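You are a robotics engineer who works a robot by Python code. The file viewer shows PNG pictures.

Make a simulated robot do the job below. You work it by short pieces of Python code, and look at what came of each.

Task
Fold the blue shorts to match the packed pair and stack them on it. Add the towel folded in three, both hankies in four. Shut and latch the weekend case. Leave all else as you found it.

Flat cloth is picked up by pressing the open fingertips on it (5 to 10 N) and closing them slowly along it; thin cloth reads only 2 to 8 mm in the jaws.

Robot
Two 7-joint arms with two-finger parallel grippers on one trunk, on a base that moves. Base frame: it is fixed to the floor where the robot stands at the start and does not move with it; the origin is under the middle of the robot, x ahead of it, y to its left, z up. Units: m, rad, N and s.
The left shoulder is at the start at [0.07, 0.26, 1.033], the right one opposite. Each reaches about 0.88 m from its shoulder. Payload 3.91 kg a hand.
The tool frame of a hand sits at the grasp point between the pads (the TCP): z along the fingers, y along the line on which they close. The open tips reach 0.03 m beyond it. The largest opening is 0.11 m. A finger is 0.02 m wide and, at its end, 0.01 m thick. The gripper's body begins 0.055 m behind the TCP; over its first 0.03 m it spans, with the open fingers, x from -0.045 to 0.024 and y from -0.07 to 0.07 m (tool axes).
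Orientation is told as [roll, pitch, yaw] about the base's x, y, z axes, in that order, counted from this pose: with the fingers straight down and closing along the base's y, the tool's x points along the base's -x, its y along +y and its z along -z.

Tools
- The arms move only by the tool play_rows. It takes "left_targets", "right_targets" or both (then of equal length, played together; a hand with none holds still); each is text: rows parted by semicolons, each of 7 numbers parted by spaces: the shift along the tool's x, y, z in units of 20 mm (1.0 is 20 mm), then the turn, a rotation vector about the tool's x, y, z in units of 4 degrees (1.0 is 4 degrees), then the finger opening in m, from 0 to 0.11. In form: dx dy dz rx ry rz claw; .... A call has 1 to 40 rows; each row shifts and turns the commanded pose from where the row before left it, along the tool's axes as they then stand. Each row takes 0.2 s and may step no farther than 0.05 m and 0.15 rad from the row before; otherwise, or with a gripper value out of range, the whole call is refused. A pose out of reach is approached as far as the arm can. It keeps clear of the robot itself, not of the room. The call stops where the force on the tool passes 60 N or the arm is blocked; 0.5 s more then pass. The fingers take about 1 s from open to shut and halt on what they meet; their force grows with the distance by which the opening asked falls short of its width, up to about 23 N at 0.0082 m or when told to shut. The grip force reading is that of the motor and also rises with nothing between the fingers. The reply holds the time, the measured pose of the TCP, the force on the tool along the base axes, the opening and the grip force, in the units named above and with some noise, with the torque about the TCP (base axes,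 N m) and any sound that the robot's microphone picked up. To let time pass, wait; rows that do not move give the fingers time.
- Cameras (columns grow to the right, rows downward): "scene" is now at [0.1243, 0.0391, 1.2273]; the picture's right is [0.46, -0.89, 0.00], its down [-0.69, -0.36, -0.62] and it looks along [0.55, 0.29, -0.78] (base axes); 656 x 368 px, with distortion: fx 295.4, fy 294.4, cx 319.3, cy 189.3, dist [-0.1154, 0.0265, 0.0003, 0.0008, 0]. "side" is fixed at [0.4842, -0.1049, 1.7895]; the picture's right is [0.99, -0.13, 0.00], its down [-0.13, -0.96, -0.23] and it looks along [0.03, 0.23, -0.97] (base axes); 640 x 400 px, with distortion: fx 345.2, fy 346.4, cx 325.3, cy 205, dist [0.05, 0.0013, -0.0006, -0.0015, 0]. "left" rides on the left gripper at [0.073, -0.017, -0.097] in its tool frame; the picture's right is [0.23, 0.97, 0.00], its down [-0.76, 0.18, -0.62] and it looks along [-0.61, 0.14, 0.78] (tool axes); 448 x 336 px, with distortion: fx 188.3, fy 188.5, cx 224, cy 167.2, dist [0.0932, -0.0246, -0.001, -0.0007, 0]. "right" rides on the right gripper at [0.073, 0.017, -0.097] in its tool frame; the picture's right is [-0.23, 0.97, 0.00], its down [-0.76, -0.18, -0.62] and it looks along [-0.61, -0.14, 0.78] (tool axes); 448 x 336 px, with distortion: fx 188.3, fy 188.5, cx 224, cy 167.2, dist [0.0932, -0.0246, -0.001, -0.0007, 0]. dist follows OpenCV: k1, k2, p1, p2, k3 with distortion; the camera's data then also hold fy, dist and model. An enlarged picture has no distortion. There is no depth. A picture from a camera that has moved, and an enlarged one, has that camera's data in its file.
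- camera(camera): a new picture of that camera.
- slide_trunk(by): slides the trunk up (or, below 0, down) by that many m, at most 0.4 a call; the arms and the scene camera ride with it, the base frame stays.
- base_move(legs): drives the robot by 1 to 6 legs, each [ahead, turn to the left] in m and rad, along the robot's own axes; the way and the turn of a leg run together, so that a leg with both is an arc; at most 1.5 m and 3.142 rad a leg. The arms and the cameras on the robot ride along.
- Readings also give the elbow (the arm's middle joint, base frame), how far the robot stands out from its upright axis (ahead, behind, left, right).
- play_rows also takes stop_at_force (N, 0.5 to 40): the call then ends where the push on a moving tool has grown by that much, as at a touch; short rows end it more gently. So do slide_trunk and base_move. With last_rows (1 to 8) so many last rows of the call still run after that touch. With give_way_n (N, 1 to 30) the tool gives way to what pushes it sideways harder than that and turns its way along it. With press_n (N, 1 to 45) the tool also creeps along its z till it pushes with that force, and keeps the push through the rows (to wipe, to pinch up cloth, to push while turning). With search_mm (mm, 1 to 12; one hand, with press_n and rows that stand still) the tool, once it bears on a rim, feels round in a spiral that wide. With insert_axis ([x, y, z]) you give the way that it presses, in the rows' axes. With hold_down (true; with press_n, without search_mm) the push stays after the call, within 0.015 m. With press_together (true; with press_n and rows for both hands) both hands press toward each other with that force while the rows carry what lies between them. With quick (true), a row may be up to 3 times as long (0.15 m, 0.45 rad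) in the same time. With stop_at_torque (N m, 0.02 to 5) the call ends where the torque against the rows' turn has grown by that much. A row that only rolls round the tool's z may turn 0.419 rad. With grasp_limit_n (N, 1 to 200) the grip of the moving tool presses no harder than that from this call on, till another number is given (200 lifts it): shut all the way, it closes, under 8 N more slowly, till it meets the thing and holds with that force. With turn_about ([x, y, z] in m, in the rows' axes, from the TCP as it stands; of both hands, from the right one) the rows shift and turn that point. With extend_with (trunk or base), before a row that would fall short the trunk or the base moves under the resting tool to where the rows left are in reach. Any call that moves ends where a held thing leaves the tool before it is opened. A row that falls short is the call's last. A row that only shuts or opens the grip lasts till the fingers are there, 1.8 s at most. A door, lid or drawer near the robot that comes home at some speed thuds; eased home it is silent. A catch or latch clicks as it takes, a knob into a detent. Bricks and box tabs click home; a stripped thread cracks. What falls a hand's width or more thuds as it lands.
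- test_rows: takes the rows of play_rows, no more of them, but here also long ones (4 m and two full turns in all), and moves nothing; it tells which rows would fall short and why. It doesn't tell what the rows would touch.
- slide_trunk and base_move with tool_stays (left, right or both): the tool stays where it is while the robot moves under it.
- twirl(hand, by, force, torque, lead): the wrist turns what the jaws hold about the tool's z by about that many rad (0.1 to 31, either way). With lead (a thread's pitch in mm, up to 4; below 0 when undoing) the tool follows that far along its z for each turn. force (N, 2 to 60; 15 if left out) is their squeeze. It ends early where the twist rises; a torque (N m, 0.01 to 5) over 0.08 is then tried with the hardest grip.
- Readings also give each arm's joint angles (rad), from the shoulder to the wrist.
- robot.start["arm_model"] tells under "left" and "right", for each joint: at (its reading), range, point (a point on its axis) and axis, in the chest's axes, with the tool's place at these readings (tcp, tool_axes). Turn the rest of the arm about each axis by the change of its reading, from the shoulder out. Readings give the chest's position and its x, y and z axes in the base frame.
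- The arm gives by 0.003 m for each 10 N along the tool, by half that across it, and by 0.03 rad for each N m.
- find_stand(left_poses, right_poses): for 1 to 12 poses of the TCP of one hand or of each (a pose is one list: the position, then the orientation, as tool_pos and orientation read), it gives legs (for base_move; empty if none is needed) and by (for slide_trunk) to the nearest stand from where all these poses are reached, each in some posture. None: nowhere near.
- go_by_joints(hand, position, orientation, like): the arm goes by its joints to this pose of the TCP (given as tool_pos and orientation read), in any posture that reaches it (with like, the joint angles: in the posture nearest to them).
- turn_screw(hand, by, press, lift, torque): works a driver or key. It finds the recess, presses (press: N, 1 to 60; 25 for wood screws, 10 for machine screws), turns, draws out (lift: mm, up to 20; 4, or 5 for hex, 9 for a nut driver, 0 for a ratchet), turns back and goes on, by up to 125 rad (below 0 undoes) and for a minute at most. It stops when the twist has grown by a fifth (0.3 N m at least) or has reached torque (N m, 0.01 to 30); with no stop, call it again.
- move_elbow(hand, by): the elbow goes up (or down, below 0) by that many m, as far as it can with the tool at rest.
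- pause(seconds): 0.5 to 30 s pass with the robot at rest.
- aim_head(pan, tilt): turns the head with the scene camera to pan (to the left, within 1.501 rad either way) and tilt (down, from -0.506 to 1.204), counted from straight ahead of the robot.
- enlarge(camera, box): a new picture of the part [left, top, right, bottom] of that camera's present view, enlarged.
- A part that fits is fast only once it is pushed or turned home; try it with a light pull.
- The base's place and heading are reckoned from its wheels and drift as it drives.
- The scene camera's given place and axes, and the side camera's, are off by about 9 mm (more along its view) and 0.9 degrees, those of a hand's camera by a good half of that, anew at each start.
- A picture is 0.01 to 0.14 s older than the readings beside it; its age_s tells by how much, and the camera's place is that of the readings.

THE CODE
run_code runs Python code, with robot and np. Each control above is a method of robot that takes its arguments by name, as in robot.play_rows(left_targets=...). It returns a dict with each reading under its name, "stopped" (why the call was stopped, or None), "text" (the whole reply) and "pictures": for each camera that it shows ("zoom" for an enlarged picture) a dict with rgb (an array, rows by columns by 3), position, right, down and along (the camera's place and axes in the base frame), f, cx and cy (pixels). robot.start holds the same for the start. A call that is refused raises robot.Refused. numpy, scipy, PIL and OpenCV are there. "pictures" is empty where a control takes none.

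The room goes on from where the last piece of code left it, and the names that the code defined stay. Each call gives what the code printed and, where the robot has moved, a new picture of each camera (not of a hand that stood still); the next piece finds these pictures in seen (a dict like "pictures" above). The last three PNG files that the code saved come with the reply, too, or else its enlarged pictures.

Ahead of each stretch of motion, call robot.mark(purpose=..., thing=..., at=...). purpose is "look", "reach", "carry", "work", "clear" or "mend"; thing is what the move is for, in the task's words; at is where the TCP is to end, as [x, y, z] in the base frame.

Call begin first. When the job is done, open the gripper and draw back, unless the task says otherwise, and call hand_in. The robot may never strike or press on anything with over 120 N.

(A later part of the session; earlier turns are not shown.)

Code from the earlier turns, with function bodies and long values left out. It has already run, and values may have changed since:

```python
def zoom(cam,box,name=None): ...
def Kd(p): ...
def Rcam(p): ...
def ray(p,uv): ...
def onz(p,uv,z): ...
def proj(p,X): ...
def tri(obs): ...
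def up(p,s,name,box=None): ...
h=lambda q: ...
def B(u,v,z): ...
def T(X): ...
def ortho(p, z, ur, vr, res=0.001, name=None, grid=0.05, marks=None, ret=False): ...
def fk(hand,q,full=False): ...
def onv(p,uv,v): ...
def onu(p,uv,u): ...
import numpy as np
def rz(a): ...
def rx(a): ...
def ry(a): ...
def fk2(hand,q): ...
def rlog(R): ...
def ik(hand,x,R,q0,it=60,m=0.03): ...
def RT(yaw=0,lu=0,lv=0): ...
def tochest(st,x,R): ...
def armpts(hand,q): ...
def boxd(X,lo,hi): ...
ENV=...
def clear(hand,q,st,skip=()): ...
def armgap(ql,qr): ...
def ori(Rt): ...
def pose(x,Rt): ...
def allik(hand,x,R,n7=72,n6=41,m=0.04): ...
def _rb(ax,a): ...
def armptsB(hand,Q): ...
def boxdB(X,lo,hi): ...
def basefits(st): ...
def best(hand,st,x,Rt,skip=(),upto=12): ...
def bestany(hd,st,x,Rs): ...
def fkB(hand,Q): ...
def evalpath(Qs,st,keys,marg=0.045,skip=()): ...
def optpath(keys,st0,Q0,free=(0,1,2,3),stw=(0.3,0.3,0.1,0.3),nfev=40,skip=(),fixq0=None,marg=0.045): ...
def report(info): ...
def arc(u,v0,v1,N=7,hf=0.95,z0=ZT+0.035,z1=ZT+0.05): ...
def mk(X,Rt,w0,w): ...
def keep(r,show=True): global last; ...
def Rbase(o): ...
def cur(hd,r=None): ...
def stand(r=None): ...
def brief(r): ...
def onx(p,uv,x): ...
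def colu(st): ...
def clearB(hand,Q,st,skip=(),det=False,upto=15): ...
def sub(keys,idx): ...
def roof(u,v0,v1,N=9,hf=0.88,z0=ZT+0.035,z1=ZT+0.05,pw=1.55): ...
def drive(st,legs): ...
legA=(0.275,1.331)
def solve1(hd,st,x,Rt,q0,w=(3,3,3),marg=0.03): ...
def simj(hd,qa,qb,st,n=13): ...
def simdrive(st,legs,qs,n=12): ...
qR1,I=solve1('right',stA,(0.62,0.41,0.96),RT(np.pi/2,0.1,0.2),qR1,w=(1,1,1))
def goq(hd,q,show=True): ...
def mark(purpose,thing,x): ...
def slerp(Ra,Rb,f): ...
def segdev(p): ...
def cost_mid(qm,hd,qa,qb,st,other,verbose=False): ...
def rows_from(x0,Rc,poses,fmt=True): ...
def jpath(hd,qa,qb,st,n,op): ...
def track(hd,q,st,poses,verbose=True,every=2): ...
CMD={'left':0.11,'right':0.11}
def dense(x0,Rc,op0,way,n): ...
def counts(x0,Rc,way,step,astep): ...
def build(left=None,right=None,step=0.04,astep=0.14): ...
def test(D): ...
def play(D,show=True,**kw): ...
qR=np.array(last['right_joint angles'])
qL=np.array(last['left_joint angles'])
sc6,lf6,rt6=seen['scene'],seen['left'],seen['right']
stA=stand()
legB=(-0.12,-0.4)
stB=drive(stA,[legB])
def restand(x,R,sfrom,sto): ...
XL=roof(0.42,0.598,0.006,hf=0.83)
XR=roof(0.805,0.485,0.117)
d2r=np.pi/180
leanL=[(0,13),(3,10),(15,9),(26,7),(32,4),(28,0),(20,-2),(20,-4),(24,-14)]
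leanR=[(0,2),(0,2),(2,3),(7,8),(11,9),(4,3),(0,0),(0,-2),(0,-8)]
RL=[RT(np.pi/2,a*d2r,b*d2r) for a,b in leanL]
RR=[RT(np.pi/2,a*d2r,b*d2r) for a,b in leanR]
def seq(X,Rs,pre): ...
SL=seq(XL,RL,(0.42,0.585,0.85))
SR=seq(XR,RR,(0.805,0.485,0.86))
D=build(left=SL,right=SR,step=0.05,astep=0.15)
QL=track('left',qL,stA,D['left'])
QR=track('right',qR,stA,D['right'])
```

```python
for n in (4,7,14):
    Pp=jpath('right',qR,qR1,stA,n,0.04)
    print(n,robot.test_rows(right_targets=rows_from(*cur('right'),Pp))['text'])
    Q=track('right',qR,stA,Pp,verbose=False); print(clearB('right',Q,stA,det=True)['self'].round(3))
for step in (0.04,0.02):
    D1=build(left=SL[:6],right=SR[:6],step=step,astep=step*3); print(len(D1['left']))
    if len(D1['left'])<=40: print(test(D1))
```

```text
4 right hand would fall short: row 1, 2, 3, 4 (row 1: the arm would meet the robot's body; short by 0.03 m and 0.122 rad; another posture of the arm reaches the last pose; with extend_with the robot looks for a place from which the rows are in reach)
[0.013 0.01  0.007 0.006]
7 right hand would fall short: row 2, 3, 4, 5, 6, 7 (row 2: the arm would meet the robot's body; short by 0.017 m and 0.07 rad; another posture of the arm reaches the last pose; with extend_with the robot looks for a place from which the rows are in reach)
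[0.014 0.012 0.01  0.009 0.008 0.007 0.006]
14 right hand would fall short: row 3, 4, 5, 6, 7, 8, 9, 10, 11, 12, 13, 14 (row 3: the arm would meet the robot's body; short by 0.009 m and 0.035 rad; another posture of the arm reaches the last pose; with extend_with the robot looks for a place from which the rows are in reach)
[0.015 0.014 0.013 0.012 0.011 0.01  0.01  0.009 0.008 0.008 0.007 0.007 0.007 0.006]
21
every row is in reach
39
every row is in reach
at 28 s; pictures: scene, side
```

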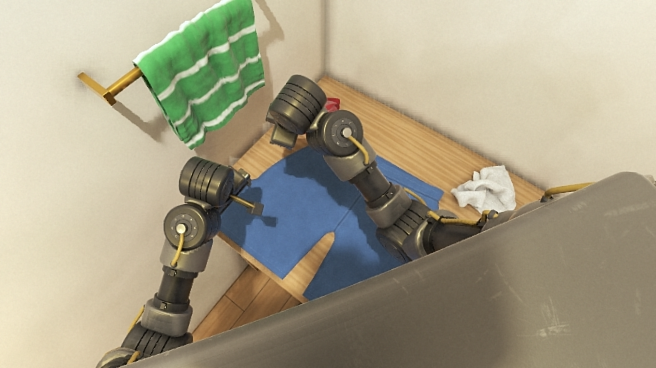

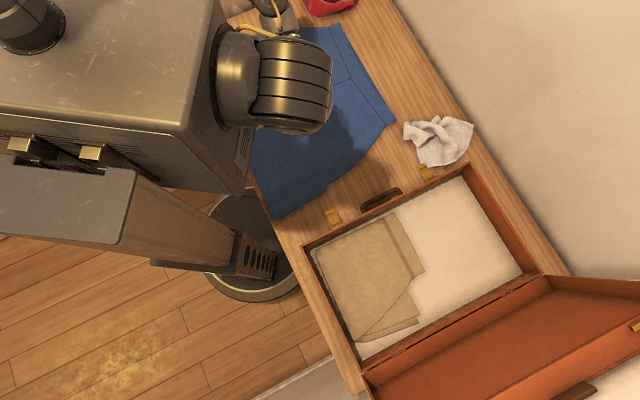

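```python
TW2=zoom('scene',[70,0,280,160],'a.png')
mark('reach','blue shorts',(0.42,0.595,0.835))
D=build(left=[((0.42,0.585,0.865),RL[0],0.05),((0.42,0.595,0.83),RL[0],0.05)],right=[((0.785,0.48,0.90),RR[0],0.05),((0.805,0.485,0.835),RR[0],0.05)])
print(test(D)); r=play(D)
ortho(r['pictures']['left'],0.775,(0.3,0.55),(0.5,0.72),0.0004,'b.png',marks=[(0.42,0.598)]) if 'left' in r['pictures'] else print(r['pictures'].keys())
```

```text
every row is in reach
t 29.9 stopped: None stand [0.242 0.082 0.992 1.382]
  l [0.4202 0.5943 0.8301] lean [ 0. 13.] yaw90 open 0.0498 grip 0.1 F [-0.1 -0.4 -0.1] q [ 0.33  0.04 -0.54  1.34 -0.04 -1.51  1.14] towel 0.003
  r [0.8049 0.4853 0.835 ] lean [0. 2.] yaw90 open 0.051 grip 0.1 F [0.3 0.3 0. ] q [ 0.72  0.01 -0.01  0.64 -0.13 -1.33 -0.46] self 0.071
   > left joints allow a turn about the tool's z of: [6.283, -2.094]
   > right joints allow a turn about the tool's z of: [4.363, -3.142]
dict_keys([])
at 30 s; pictures: scene, right, left, side, a.png
```

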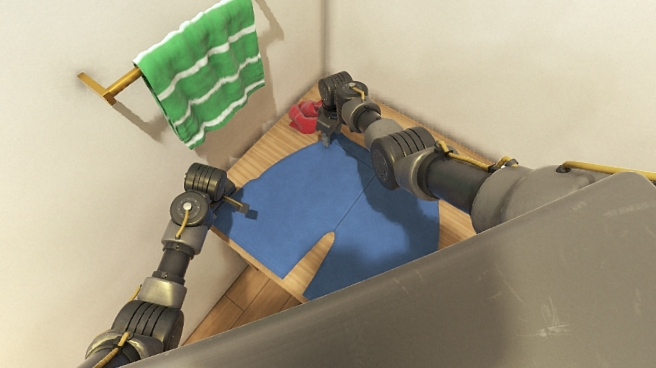

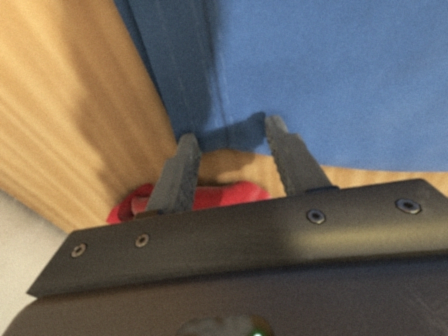

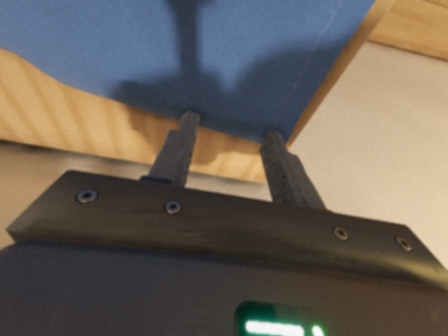

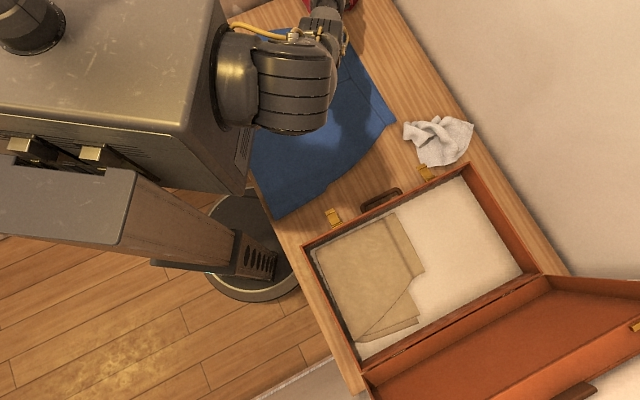

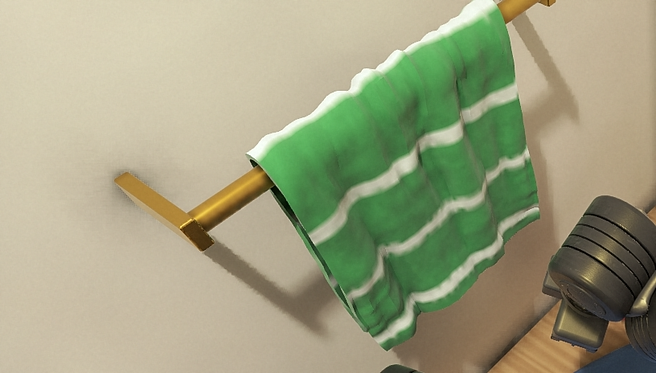

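```python
lf7,rt7=seen['left'],seen['right']
print('table corner',T(tri([(lf6,(264,157)),(lf7,(268,182))])[0]))
ortho(lf7,0.775,(0.33,0.55),(0.5,0.72),0.0004,'b.png',marks=[(0.42,0.598)])
ortho(rt7,0.778,(0.70,0.92),(0.38,0.60),0.0004,'c.png',marks=[(0.805,0.485)])
print(test(build(left=SL[1:],right=SR[1:],step=0.05,astep=0.15)))
print(test(build(left=SL[1:6],right=SR[1:6],step=0.03,astep=0.1)))
```

```text
table corner [0.3589 0.6616 0.7878]
every row is in reach
every row is in reach
at 30 s; pictures: scene, side, b.png, c.png
```

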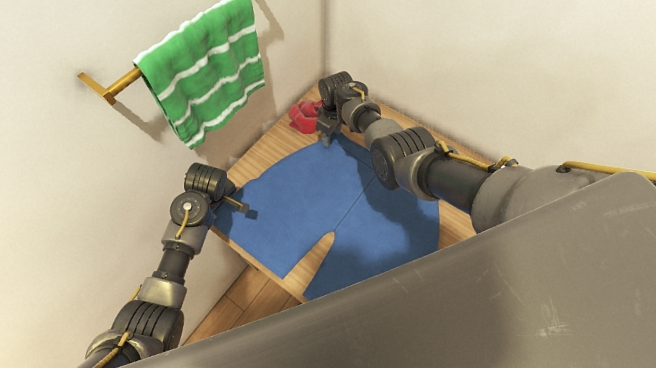

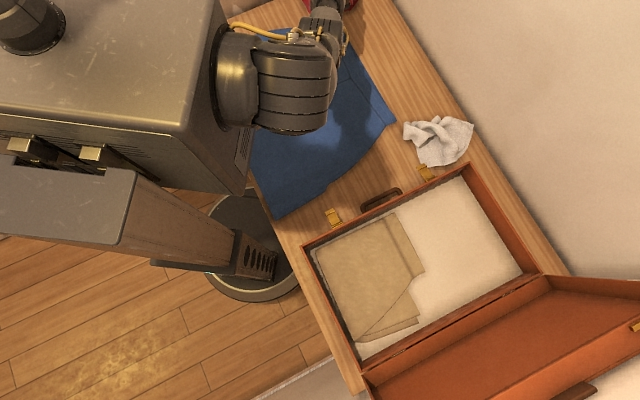

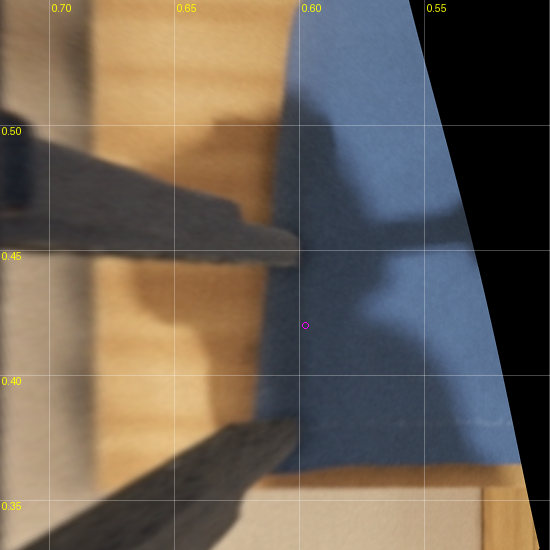

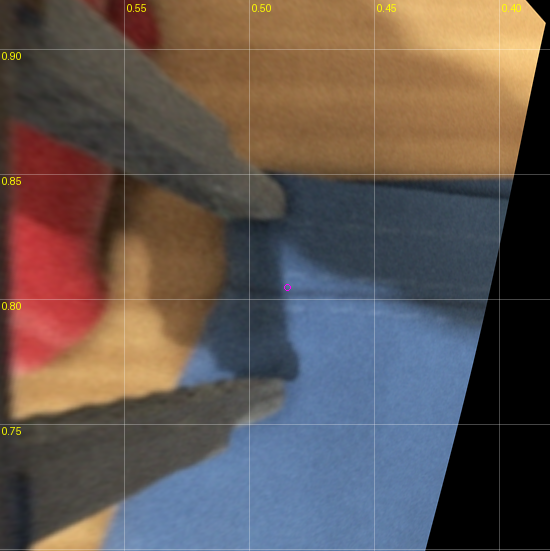

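```python
mark('reach','blue shorts',(0.42,0.598,0.805))
D=build(left=[((0.42,0.594,0.811),RL[0],0.05)],right=[((0.803,0.487,0.811),RR[0],0.05)],step=0.008)
r=play(D,stop_at_force=4)
def pinch(hands,op,force=7,n=10,pre=4,show=True):
    rows='; '.join(['0 0 0 0 0 0 %.4f'%op]*pre+['0 0 0 0 0 0 %.4f'%(op*(1-(i+1)/n)) for i in range(n)]+['0 0 0 0 0 0 0']*2)
    r=robot.play_rows(**{k+'_targets':rows for k in hands},press_n=force)
    for k in hands: CMD[k]=0.0
    return keep(r,show)
mark('work','blue shorts',(0.42,0.598,0.805))
r=pinch(('left','right'),0.05,pre=6)
```

```text
t 31.7 stopped: stopped in row 4 (right hand): the force on the tool changed by as much as was asked; the commanded pose now lies on the row's line, as far along as the tool got stand [0.242 0.081 0.992 1.382]
  l [0.4194 0.5938 0.8141] lean [ 0. 13.] yaw90 open 0.0498 grip 0.0 F [0.2 0.2 1. ] q [ 0.34  0.04 -0.56  1.29 -0.03 -1.46  1.14] towel 0.005
  r [0.8031 0.4871 0.814 ] lean [0. 2.] yaw90 open 0.0501 grip 0.0 F [0.1 0.5 1.2] q [ 0.79  0.   -0.03  0.44 -0.1  -1.19 -0.47] towel 0.072
   > left joints allow a turn about the tool's z of: [6.283, -1.745]
   > right joints allow a turn about the tool's z of: [4.014, -2.793]
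   > stopped in row 4 (right hand): the force on the tool changed by as much as was asked; the commanded pose now lies on the row's line, as far along as the tool got
t 37.5 stopped: None stand [0.241 0.08  0.992 1.382]
  l [0.4216 0.5937 0.8134] lean [ 0. 13.] yaw90 open 0.0094 grip 23.2 F [ 3.2 -1.5  7.3] q [ 0.34  0.04 -0.56  1.28 -0.03 -1.45  1.14] towel 0.005
  r [0.8024 0.4874 0.8136] lean [0. 2.] yaw90 open 0.0034 grip 19.2 F [-2.1  0.5  6.8] q [ 0.8   0.   -0.02  0.41 -0.1  -1.18 -0.47] towel 0.073
   > left joints allow a turn about the tool's z of: [6.283, -1.745]
   > right joints allow a turn about the tool's z of: [4.014, -2.793]
at 38 s; pictures: scene, right, left, side
```

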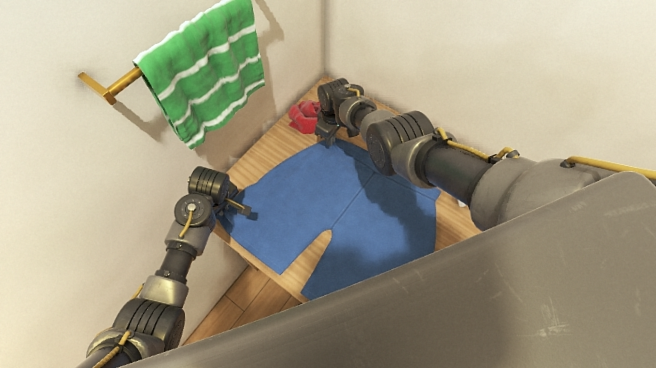

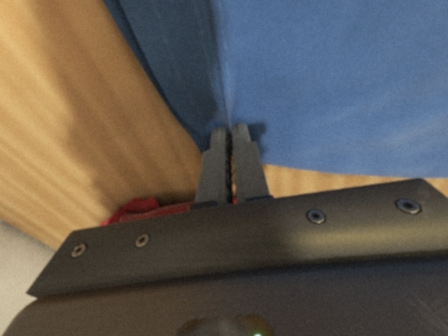

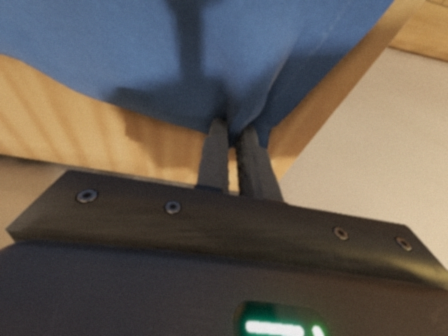

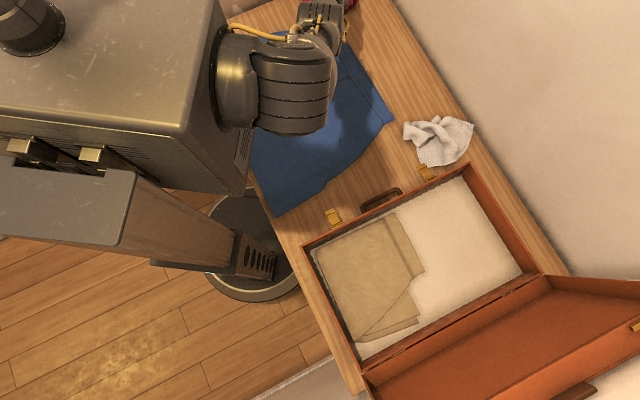

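```python
ZT=0.779
ENV['table']=([0.355,-0.54,0.7],[1.055,0.68,0.779])
ortho(seen['side'],0.783,(0.3,0.95),(-0.15,0.7),0.001,'a.png')
ortho(seen['scene'],0.783,(0.3,0.95),(-0.15,0.7),0.001,'b.png')
zoom('right',[150,60,310,190],'c.png')
```

```text
at 38 s; pictures: a.png, b.png, c.png
```

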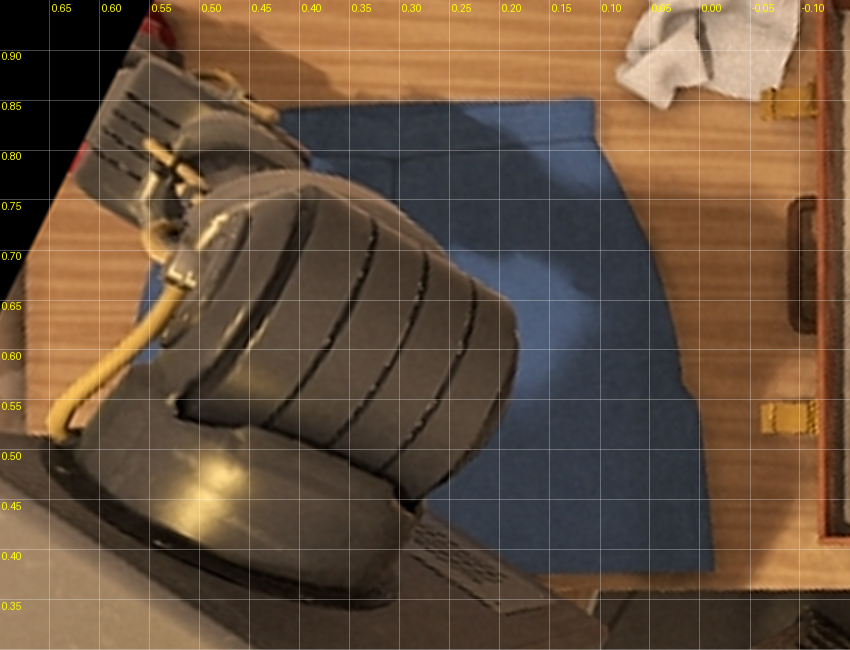

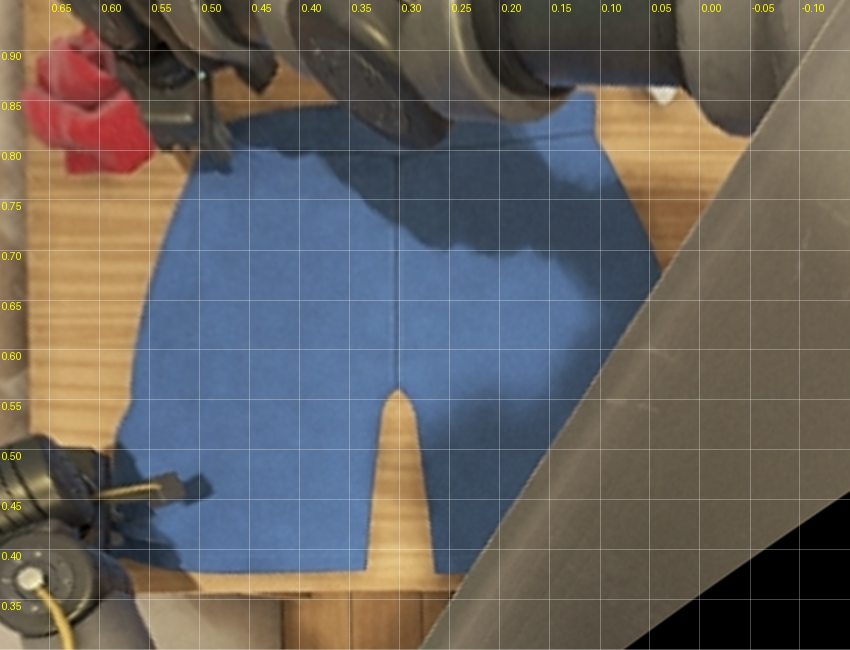

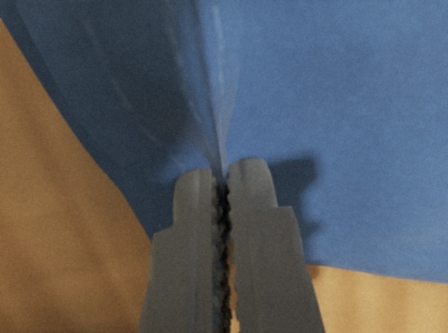

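```python
XL=roof(0.42,0.594,0.006,hf=0.83,z0=0.8135,z1=0.83); XR=roof(0.803,0.487,0.119,hf=0.85,z0=0.8135,z1=0.83)
D=build(left=[(XL[i],RL[i],0.0) for i in range(1,5)],right=[(XR[i],RR[i],0.0) for i in range(1,5)],step=0.027,astep=0.1)
print(len(D['left']),test(D))
mark('work','blue shorts',XL[4])
r=play(D)
```

```text
16 every row is in reach
t 41.2 stopped: None stand [0.242 0.081 0.992 1.382]
  l [0.4202 0.3025 1.0632] lean [32.  5.] yaw89 open 0.0083 grip 22.7 F [ 1.8 -0.3 -1. ] q [-0.04 -0.04 -0.88  2.44 -0.17 -1.9   1.58] self 0.002
  r [0.8031 0.3032 0.9762] lean [11.  9.] yaw89 open 0.0032 grip 17.7 F [-1.3  0.2 -0.1] q [ 0.21  0.02  0.23  1.93 -0.13 -1.91 -0.7 ] self 0.032
   > left joints allow a turn about the tool's z of: [1.222, -1.396]
   > right joints allow a turn about the tool's z of: [0.0, -2.443]
at 41 s; pictures: scene, right, left, side
```

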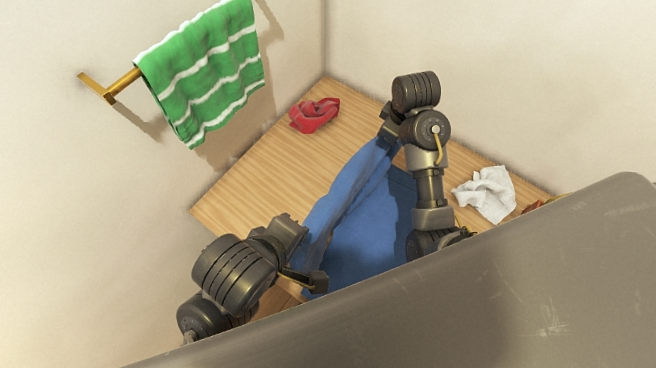

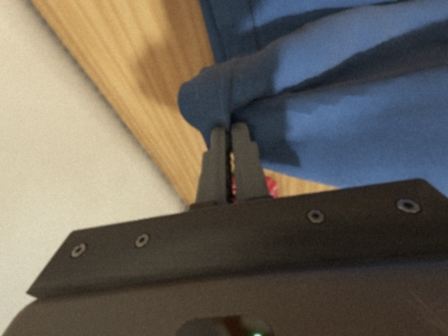

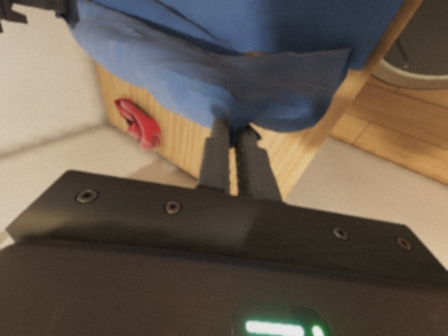

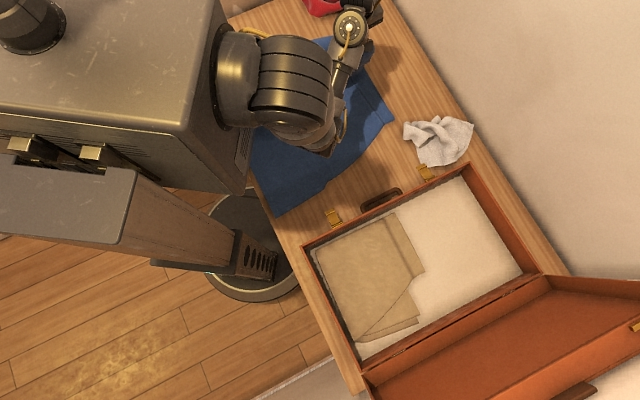

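```python
stA=stand(); stB=drive(stA,[legB])
def emul(hd,X,Rs):
    x,R=cur(hd)
    return [restand(x,R,drive(stA,[(legB[0]*f,legB[1]*f)]),stA)+(0.0,) for f in (0.33,0.66,1)]+[restand(X[i],Rs[i],stB,stA)+(0.0,) for i in range(5,9)]
t=test(build(left=emul('left',XL,RL),right=emul('right',XR,RR))); print(t)
if 'every row' in t:
    mark('work','blue shorts',XL[4])
    r=keep(robot.base_move(legs=[list(legB)],tool_stays='both'))
    r=keep(robot.aim_head(pan=-0.25,tilt=1.1),False)
```

```text
every row is in reach
t 48.2 stopped: None stand [ 0.158 -0.003  0.581  1.382]
  l [0.423  0.3003 1.063 ] lean [32.  4.] yaw88 open 0.0083 grip 23.3 F [ 2.  -0.1 -1. ] q [ 0.03  0.05 -0.5   2.46  0.11 -1.9   1.41] self 0.027
  r [0.8063 0.2969 0.9761] lean [11.  9.] yaw89 open 0.0032 grip 18.2 F [-1.3  0.1  0. ] q [ 0.82 -0.15 -0.21  0.88 -0.16 -1.47 -0.56] self 0.062
at 49 s; pictures: scene, right, left, side
```

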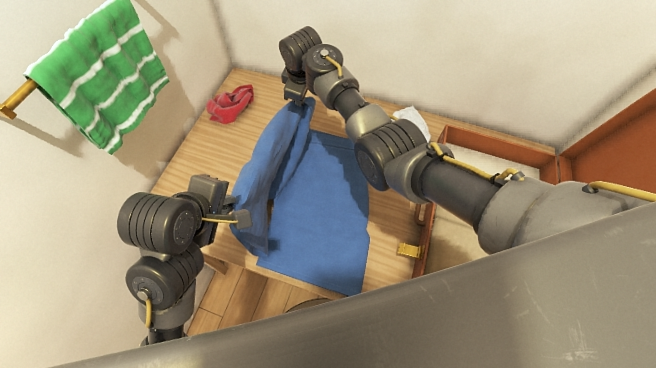

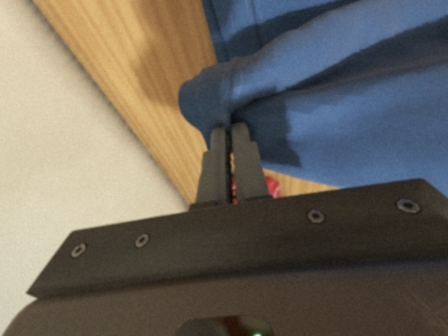

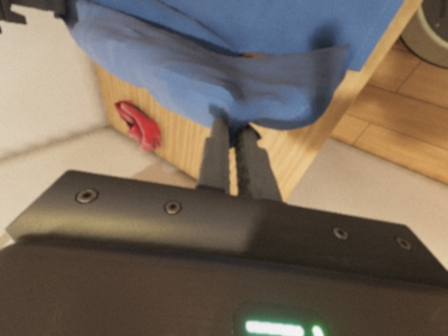

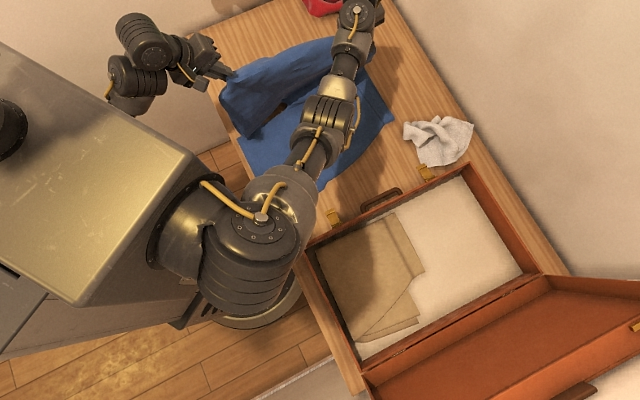

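```python
def tip2tcp(t,R): return np.array(t,float)-0.03*R[:,2]
def tip(hd): x,R=cur(hd); return x+0.03*R[:,2]
TL=roof(0.422,0.600,0.012,hf=0.83,z0=0.7835,z1=0.81); TR=roof(0.803,0.488,0.122,hf=0.85,z0=0.7835,z1=0.81)
D=build(left=[(tip2tcp(TL[i],RL[i]),RL[i],0.0) for i in range(5,9)],right=[(tip2tcp(TR[i],RR[i]),RR[i],0.0) for i in range(5,9)],step=0.025,astep=0.1)
t=test(D); print(len(D['left']),t)
if 'every row' in t:
    mark('work','blue shorts',D['left'][-1][0]); r=play(D)
```

```text
17 every row is in reach
t 53.3 stopped: None stand [ 0.159 -0.003  0.581  1.382]
  l [0.4113 0.0208 0.8366] lean [ 25. -15.] yaw93 open 0.009 grip 23.0 F [ 5.1  2.3 -0.2] q [ 0.2   0.1  -1.44  1.73 -0.09 -1.2   2.58] self 0.029
  r [0.8019 0.1256 0.8395] lean [-0. -8.] yaw90 open 0.004 grip 20.0 F [-4.6 -1.4 -0.2] q [ 0.66  0.03 -0.16  0.78 -0.24 -1.52 -0.65] self 0.065
   > left joints allow a turn about the tool's z of: [3.316, -1.571]
   > right joints allow a turn about the tool's z of: [4.887, -3.142]
at 53 s; pictures: scene, right, left, side
```

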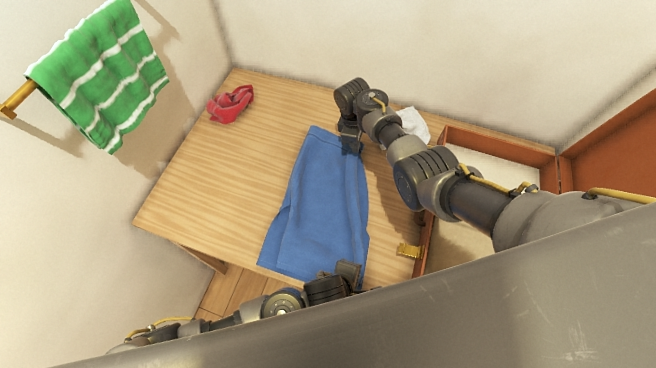

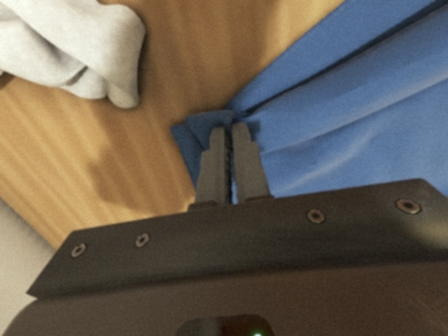

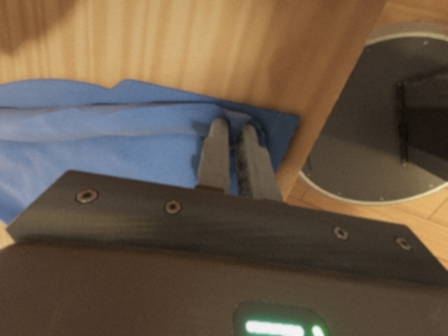

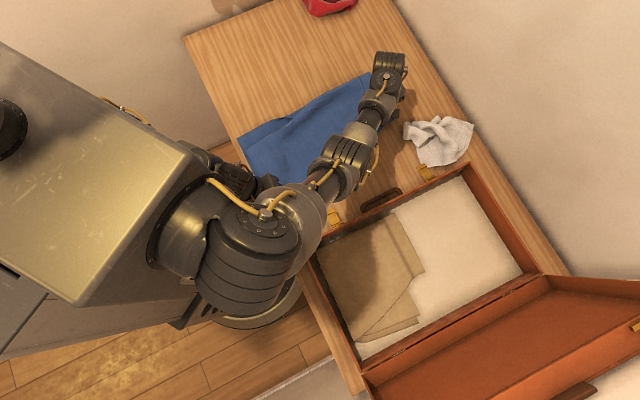

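```python
ortho(seen['scene'],0.79,(0.3,0.95),(-0.15,0.45),0.0008,'a.png')
ortho(seen['left'],0.785,(0.3,0.7),(-0.1,0.2),0.0005,'b.png',marks=[tip('left')])
ortho(seen['right'],0.79,(0.6,0.95),(0.0,0.3),0.0005,'c.png',marks=[tip('right')])
print(tip('left'),tip('right'))
```

```text
[0.4234 0.0139 0.8101] [0.8018 0.1213 0.8098]
at 53 s; pictures: a.png, b.png, c.png
```

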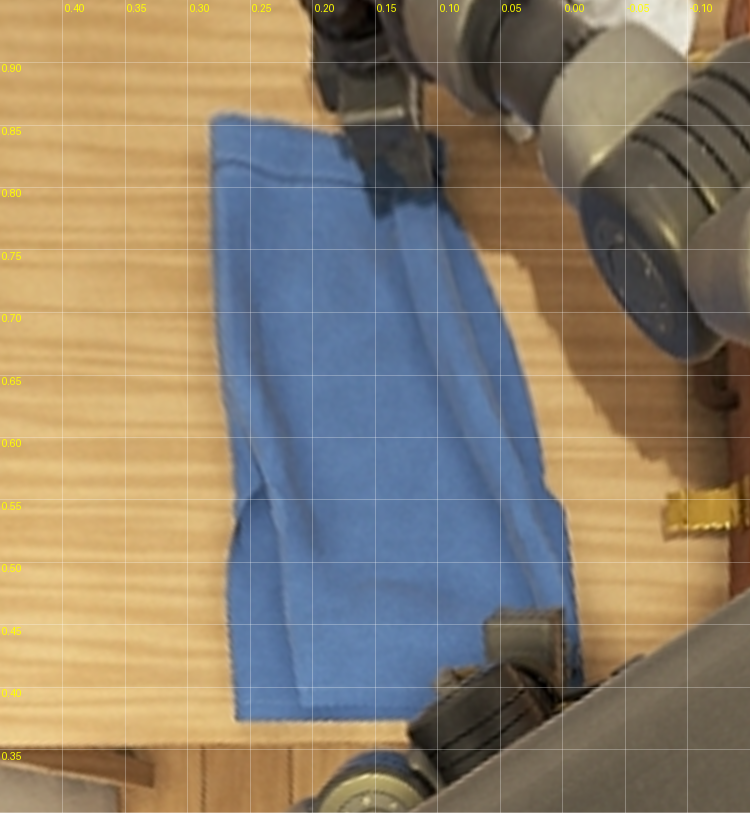

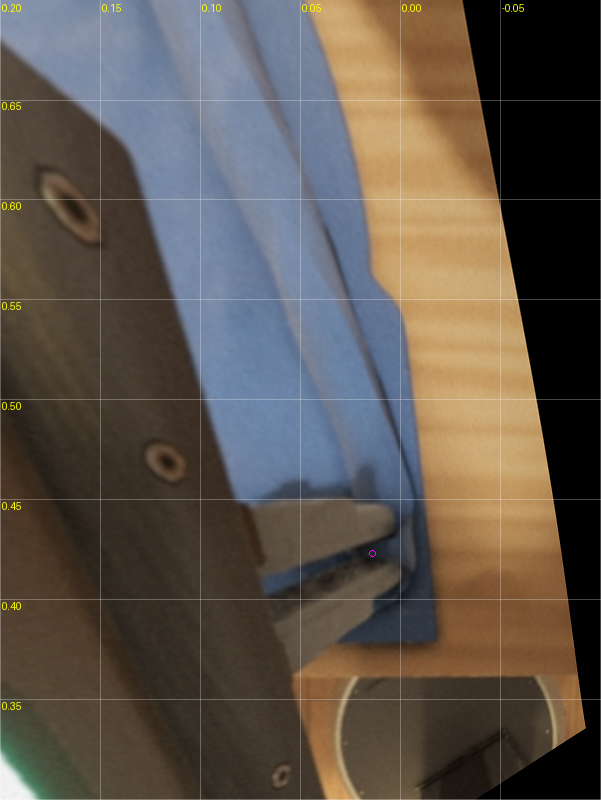

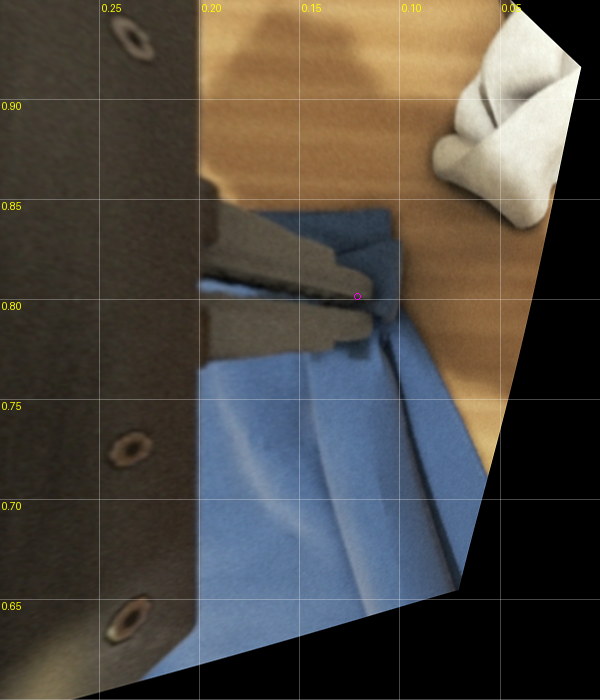

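```python
def Rl(a,b,yaw=90): return RT(yaw*d2r,a*d2r,b*d2r)
def W(t,R,op=0.0): return (tip2tcp(t,R),R,op)
L=[W((0.426,0.08,0.89),Rl(21,-5)),W((0.428,0.16,0.96),Rl(21,-2)),W((0.43,0.24,1.015),Rl(28,1)),W((0.435,0.305,1.04),Rl(32,4)),
   W((0.43,0.24,1.0),Rl(27,1)),W((0.428,0.17,0.94),Rl(19,-1)),W((0.427,0.11,0.875),Rl(18,-2)),W((0.427,0.058,0.808),Rl(20,-4))]
Rr=[W((0.80,0.165,0.86),Rl(0,-3)),W((0.80,0.21,0.90),Rl(0,0)),W((0.80,0.26,0.93),Rl(2,3)),W((0.803,0.30,0.945),Rl(6,6)),
   W((0.80,0.26,0.925),Rl(2,8)),W((0.80,0.22,0.89),Rl(0,12)),W((0.80,0.18,0.85),Rl(0,18)),W((0.80,0.143,0.81),Rl(0,25))]
D=build(left=L,right=Rr,step=0.03,astep=0.1); t=test(D); print(len(D['left']),t)
QL=track('left',np.array(last['left_joint angles']),stand(),D['left'],every=4); QR=track('right',np.array(last['right_joint angles']),stand(),D['right'],every=4)
print(min(armgap(a,b) for a,b in zip(QL,QR)))
if 'every row' in t:
    mark('mend','blue shorts',D['left'][-1][0]); r=play(D)
```

```text
28 every row is in reach
l 0 [0.412 0.036 0.857] e0.000 [ 0.19  0.11 -1.38  1.81 -0.16 -1.3   2.57] elb [0.13 0.3  1.01] self 0.031 case 0.131
l 4 [0.416 0.102 0.935] e0.000 [ 0.03  0.06 -1.02  2.07 -0.3  -1.68  2.31] elb [0.1  0.26 1.  ] self 0.023 case 0.217
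l 8 [0.417 0.181 1.001] e0.000 [-0.03  0.01 -0.76  2.29 -0.21 -1.87  1.93] elb [0.09 0.24 1.  ] self 0.015 case 0.311
l 12 [0.417 0.261 1.049] e0.000 [-0.01  0.03 -0.57  2.44 -0.04 -1.91  1.6 ] elb [0.1  0.26 1.  ] self 0.021 towel 0.291
l 16 [0.417 0.261 1.04 ] e0.000 [-0.06 -0.03 -0.5   2.42 -0.13 -1.88  1.59] elb [0.09 0.23 1.  ] self 0.011 towel 0.291
l 20 [0.418 0.188 0.983] e0.000 [-0.07 -0.02 -0.68  2.24 -0.31 -1.85  1.93] elb [0.09 0.23 1.  ] self 0.010 case 0.302
l 24 [0.418 0.111 0.904] e0.000 [ 0.04  0.05 -0.98  1.97 -0.42 -1.65  2.39] elb [0.1  0.26 1.  ] self 0.022 case 0.196
l 27 [0.417 0.06  0.836] e0.000 [ 0.26  0.09 -1.4   1.73 -0.32 -1.39  2.74] elb [0.16 0.31 1.02] self 0.025 case 0.119
r 0 [0.801 0.136 0.852] e0.000 [ 0.66  0.01 -0.14  0.82 -0.24 -1.55 -0.65] elb [ 0.58 -0.04  1.1 ] self 0.063 wallB 0.180
r 4 [0.8   0.177 0.9  ] e0.000 [ 0.69 -0.04 -0.08  0.91 -0.26 -1.63 -0.65] elb [ 0.57 -0.02  1.11] self 0.059 wallB 0.182
r 8 [0.8   0.222 0.937] e0.000 [ 0.76 -0.1  -0.07  0.89 -0.24 -1.64 -0.63] elb [0.57 0.01 1.13] self 0.062 wallB 0.183
r 12 [0.799 0.271 0.965] e0.000 [ 0.84 -0.15 -0.12  0.82 -0.2  -1.58 -0.6 ] elb [0.58 0.03 1.16] self 0.065 wallB 0.188
r 16 [0.799 0.27  0.961] e0.000 [ 0.8  -0.15 -0.07  0.88 -0.22 -1.56 -0.62] elb [0.57 0.03 1.14] self 0.061 wallB 0.187
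r 20 [0.8   0.224 0.928] e0.000 [ 0.69 -0.12  0.09  0.99 -0.3  -1.56 -0.69] elb [ 0.55 -0.    1.11] self 0.050 wallB 0.183
r 24 [0.8   0.171 0.879] e0.000 [ 0.56 -0.11  0.31  1.07 -0.4  -1.46 -0.81] elb [ 0.53 -0.03  1.08] self 0.036 case 0.175
r 27 [0.8   0.13  0.837] e0.000 [ 0.5  -0.1   0.53  1.04 -0.51 -1.35 -0.93] elb [ 0.52 -0.05  1.06] self 0.031 case 0.123
0.06495014991161016
t 59.5 stopped: None stand [ 0.158 -0.003  0.581  1.382]
  l [0.4166 0.0596 0.8349] lean [20. -4.] yaw91 open 0.0086 grip 22.9 F [2.7 1.  0.3] q [ 0.23  0.1  -1.41  1.73 -0.12 -1.38  2.54] self 0.026
  r [0.8009 0.1305 0.8369] lean [ 0. 25.] yaw90 open 0.0034 grip 18.7 F [-2.4 -0.6 -0.1] q [ 0.5  -0.09  0.52  1.03 -0.54 -1.33 -0.9 ] self 0.032
   > left joints allow a turn about the tool's z of: [4.363, -1.745]
   > right joints allow a turn about the tool's z of: [6.283, -4.538]
at 60 s; pictures: scene, right, left, side
```

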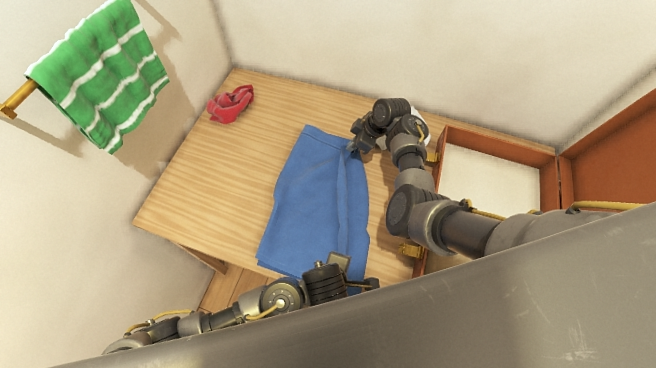

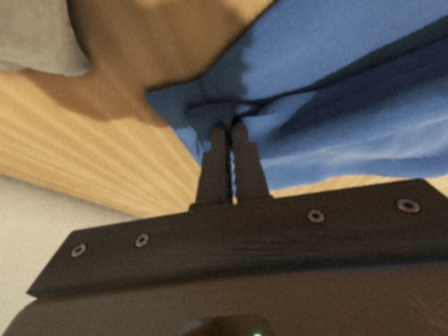

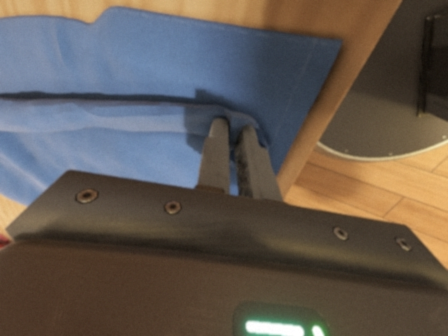

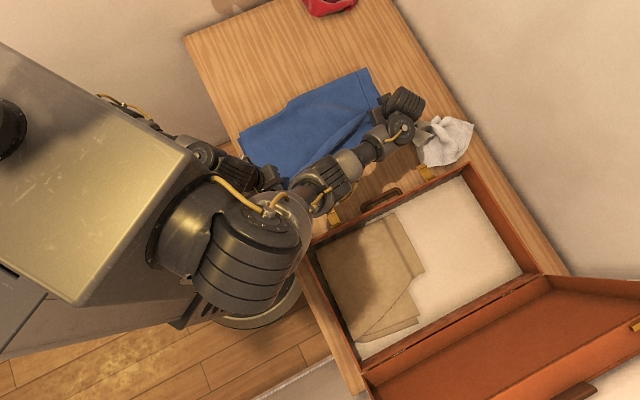

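```python
brief(last)
ortho(robot.camera(camera='scene')['pictures']['scene'],0.79,(0.3,0.95),(-0.15,0.45),0.0008,'a.png',marks=[tip('left'),tip('right')])
```

```text
t 59.5 stopped: None stand [ 0.158 -0.003  0.581  1.382]
  l [0.4166 0.0596 0.8349] lean [20. -4.] yaw91 open 0.0086 grip 22.9 F [2.7 1.  0.3] q [ 0.23  0.1  -1.41  1.73 -0.12 -1.38  2.54] self 0.026
  r [0.8009 0.1305 0.8369] lean [ 0. 25.] yaw90 open 0.0034 grip 18.7 F [-2.4 -0.6 -0.1] q [ 0.5  -0.09  0.52  1.03 -0.54 -1.33 -0.9 ] self 0.032
   > left joints allow a turn about the tool's z of: [4.363, -1.745]
   > right joints allow a turn about the tool's z of: [6.283, -4.538]
at 60 s; pictures: a.png
```

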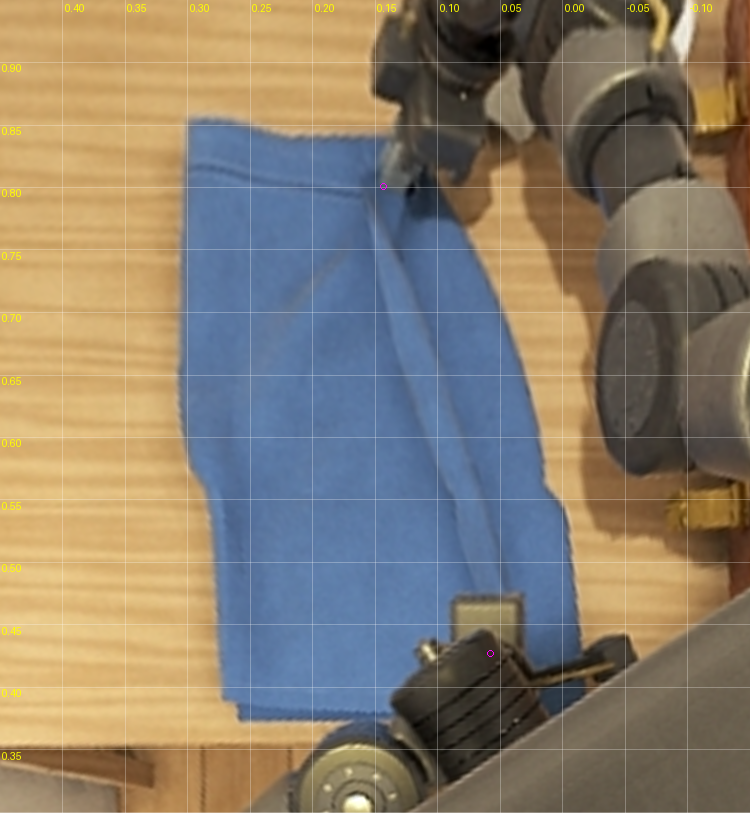

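```python
L=[W((0.425,0.046,0.806),Rl(20,-4)),W((0.425,0.044,0.806),Rl(20,-4),0.02),W((0.425,0.040,0.806),Rl(20,-4),0.04),W((0.425,0.034,0.806),Rl(20,-5),0.05),W((0.425,0.015,0.812),Rl(21,-8),0.05),W((0.46,0.04,0.87),Rl(18,-6),0.05),W((0.52,0.16,0.90),Rl(10,0),0.05)]
Rr=[W((0.801,0.137,0.807),Rl(0,25)),W((0.801,0.136,0.807),Rl(0,25),0.02),W((0.801,0.132,0.807),Rl(0,25),0.04),W((0.801,0.127,0.807),Rl(0,25),0.05),W((0.801,0.11,0.814),Rl(0,25),0.05),W((0.79,0.08,0.87),Rl(0,18),0.05),W((0.72,0.0,0.91),Rl(4,6),0.05)]
D=build(left=L,right=Rr,step=0.03,astep=0.1); t=test(D); print(len(D['left']),t)
QL=track('left',np.array(last['left_joint angles']),stand(),D['left'],every=4); QR=track('right',np.array(last['right_joint angles']),stand(),D['right'],every=4)
print(min(armgap(a,b) for a,b in zip(QL,QR)))
if 'every row' in t:
    mark('clear','blue shorts',D['left'][-1][0]); r=play(D)
    ortho(robot.camera(camera='scene')['pictures']['scene'],0.79,(0.3,0.95),(-0.15,0.45),0.0008,'a.png')
```

```text
13 left hand would fall short: row 9 (row 9: the arm would meet the other arm; short by 0.019 m and 0.017 rad; another posture of the arm reaches the last pose; with extend_with the robot looks for a place from which the rows are in reach)
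l 0 [0.415 0.048 0.834] e0.000 [ 0.23  0.07 -1.44  1.71 -0.1  -1.39  2.56] elb [0.15 0.3  1.01] self 0.022 case 0.108
l 4 [0.414 0.019 0.84 ] e0.000 [ 0.22  0.05 -1.46  1.7  -0.09 -1.34  2.57] elb [0.15 0.29 1.01] self 0.016 case 0.099
l 8 [0.464 0.066 0.905] e0.000 [ 0.09 -0.09 -1.01  1.8  -0.29 -1.63  2.29] elb [0.15 0.23 1.01] self -0.010 case 0.172
l 12 [0.515 0.16  0.93 ] e0.000 [ 0.16 -0.2  -0.69  1.73 -0.33 -1.81  2.01] elb [0.19 0.22 1.02] self -0.032 case 0.247
r 0 [0.801 0.124 0.834] e0.000 [ 0.5  -0.09  0.53  1.03 -0.55 -1.34 -0.91] elb [ 0.52 -0.06  1.06] self 0.033 case 0.116
r 4 [0.801 0.097 0.841] e0.000 [ 0.48 -0.09  0.62  1.11 -0.62 -1.41 -0.92] elb [ 0.51 -0.06  1.06] self 0.030 case 0.092
r 8 [0.776 0.056 0.907] e0.000 [ 0.43 -0.19  0.65  1.49 -0.69 -1.77 -0.87] elb [ 0.48 -0.04  1.05] self 0.008 case 0.121
r 12 [ 0.718 -0.003  0.94 ] e0.000 [ 0.23 -0.19  0.48  1.88 -0.48 -1.96 -0.99] elb [ 0.42 -0.07  1.02] self -0.010 case 0.109
-0.0351451072817878
at 60 s; pictures: scene, side
```

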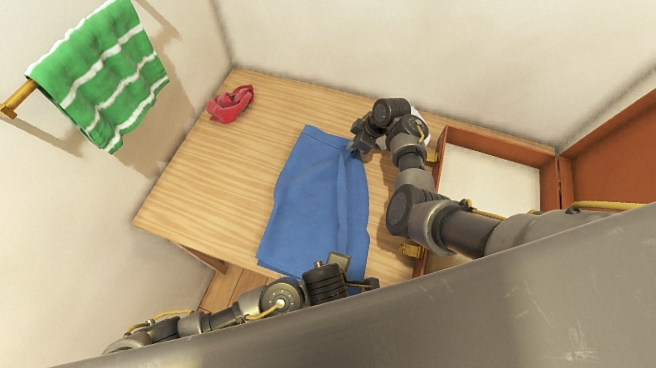

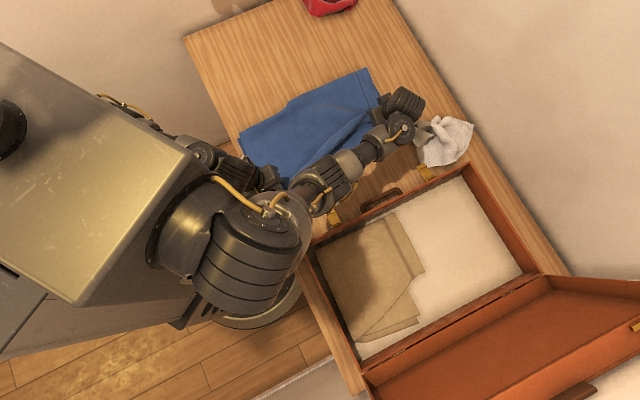

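```python
def check(D,every=4):
    t=test(D); n=len(next(iter(D.values()))); print(n,t)
    Q={k:track(k,np.array(last[k+'_joint angles']),stand(),v,every=every) for k,v in D.items()}
    for k in ('left','right'):
        if k not in Q: Q[k]=np.tile(last[k+'_joint angles'],(n,1))
    print('gap %.3f'%min(armgap(a,b) for a,b in zip(Q['left'],Q['right'])))
    return 'every row' in t
L=[W((0.425,0.046,0.806),Rl(20,-4)),W((0.425,0.044,0.806),Rl(20,-4),0.02),W((0.425,0.040,0.806),Rl(20,-4),0.04),W((0.425,0.034,0.806),Rl(20,-5),0.05),W((0.425,0.018,0.812),Rl(21,-8),0.05),W((0.425,0.05,0.865),Rl(20,-6,85),0.055),W((0.47,0.36,0.88),Rl(8,0,30),0.07)]
Rr=[W((0.801,0.137,0.807),Rl(0,25)),W((0.801,0.136,0.807),Rl(0,25),0.02),W((0.801,0.132,0.807),Rl(0,25),0.04),W((0.801,0.127,0.807),Rl(0,25),0.05),W((0.801,0.11,0.814),Rl(0,25),0.05),W((0.805,0.09,0.865),Rl(0,15,85),0.055),W((0.70,-0.06,0.89),Rl(4,4,30),0.07)]
D=build(left=L,right=Rr,step=0.035,astep=0.12)
if check(D):
    mark('clear','blue shorts',D['left'][-1][0]); r=play(D)
    ortho(robot.camera(camera='scene')['pictures']['scene'],0.79,(0.3,0.95),(-0.15,0.45),0.0008,'a.png')
```

```text
16 right hand would fall short: row 14, 15, 16 (row 14: the arm would meet the robot's body; short by 0.019 m and 0.105 rad; another posture of the arm reaches the last pose; with extend_with the robot looks for a place from which the rows are in reach)
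l 0 [0.415 0.048 0.834] e0.000 [ 0.23  0.07 -1.44  1.71 -0.1  -1.39  2.56] elb [0.15 0.3  1.01] self 0.022 case 0.108
l 4 [0.414 0.022 0.84 ] e0.000 [ 0.21  0.05 -1.45  1.71 -0.09 -1.34  2.57] elb [0.15 0.29 1.01] self 0.017 case 0.101
l 8 [0.426 0.121 0.897] e0.000 [-0.06 -0.01 -0.8   1.95 -0.41 -1.61  1.88] elb [0.09 0.23 1.  ] self 0.010 case 0.203
l 12 [0.449 0.258 0.904] e0.000 [-0.06 -0.23 -0.2   1.91 -0.57 -1.77  0.98] elb [0.13 0.18 1.01] self -0.027 towel 0.265
l 15 [0.466 0.36  0.91 ] e0.000 [ 0.12 -0.24  0.05  1.79 -0.65 -1.84  0.52] elb [0.19 0.22 1.02] self -0.027 towel 0.159
r 0 [0.801 0.124 0.834] e0.000 [ 0.5  -0.09  0.53  1.03 -0.55 -1.34 -0.91] elb [ 0.52 -0.06  1.06] self 0.033 case 0.116
r 4 [0.801 0.097 0.841] e0.000 [ 0.48 -0.09  0.62  1.11 -0.62 -1.41 -0.92] elb [ 0.51 -0.06  1.06] self 0.030 case 0.092
r 8 [0.781 0.05  0.9  ] e0.000 [ 0.39 -0.13  0.51  1.49 -0.49 -1.73 -0.66] elb [ 0.48 -0.06  1.04] self 0.012 case 0.124
r 12 [ 0.734 -0.014  0.911] e0.000 [ 0.22 -0.15  0.48  1.79 -0.37 -1.85 -0.38] elb [ 0.43 -0.09  1.02] self -0.001 case 0.101
r 15 [ 0.698 -0.062  0.92 ] e0.000 [ 0.1  -0.13  0.47  1.96 -0.29 -1.93 -0.14] elb [ 0.4  -0.12  1.01] self 0.004 case 0.085
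gap 0.047
at 60 s; pictures: scene, side
```

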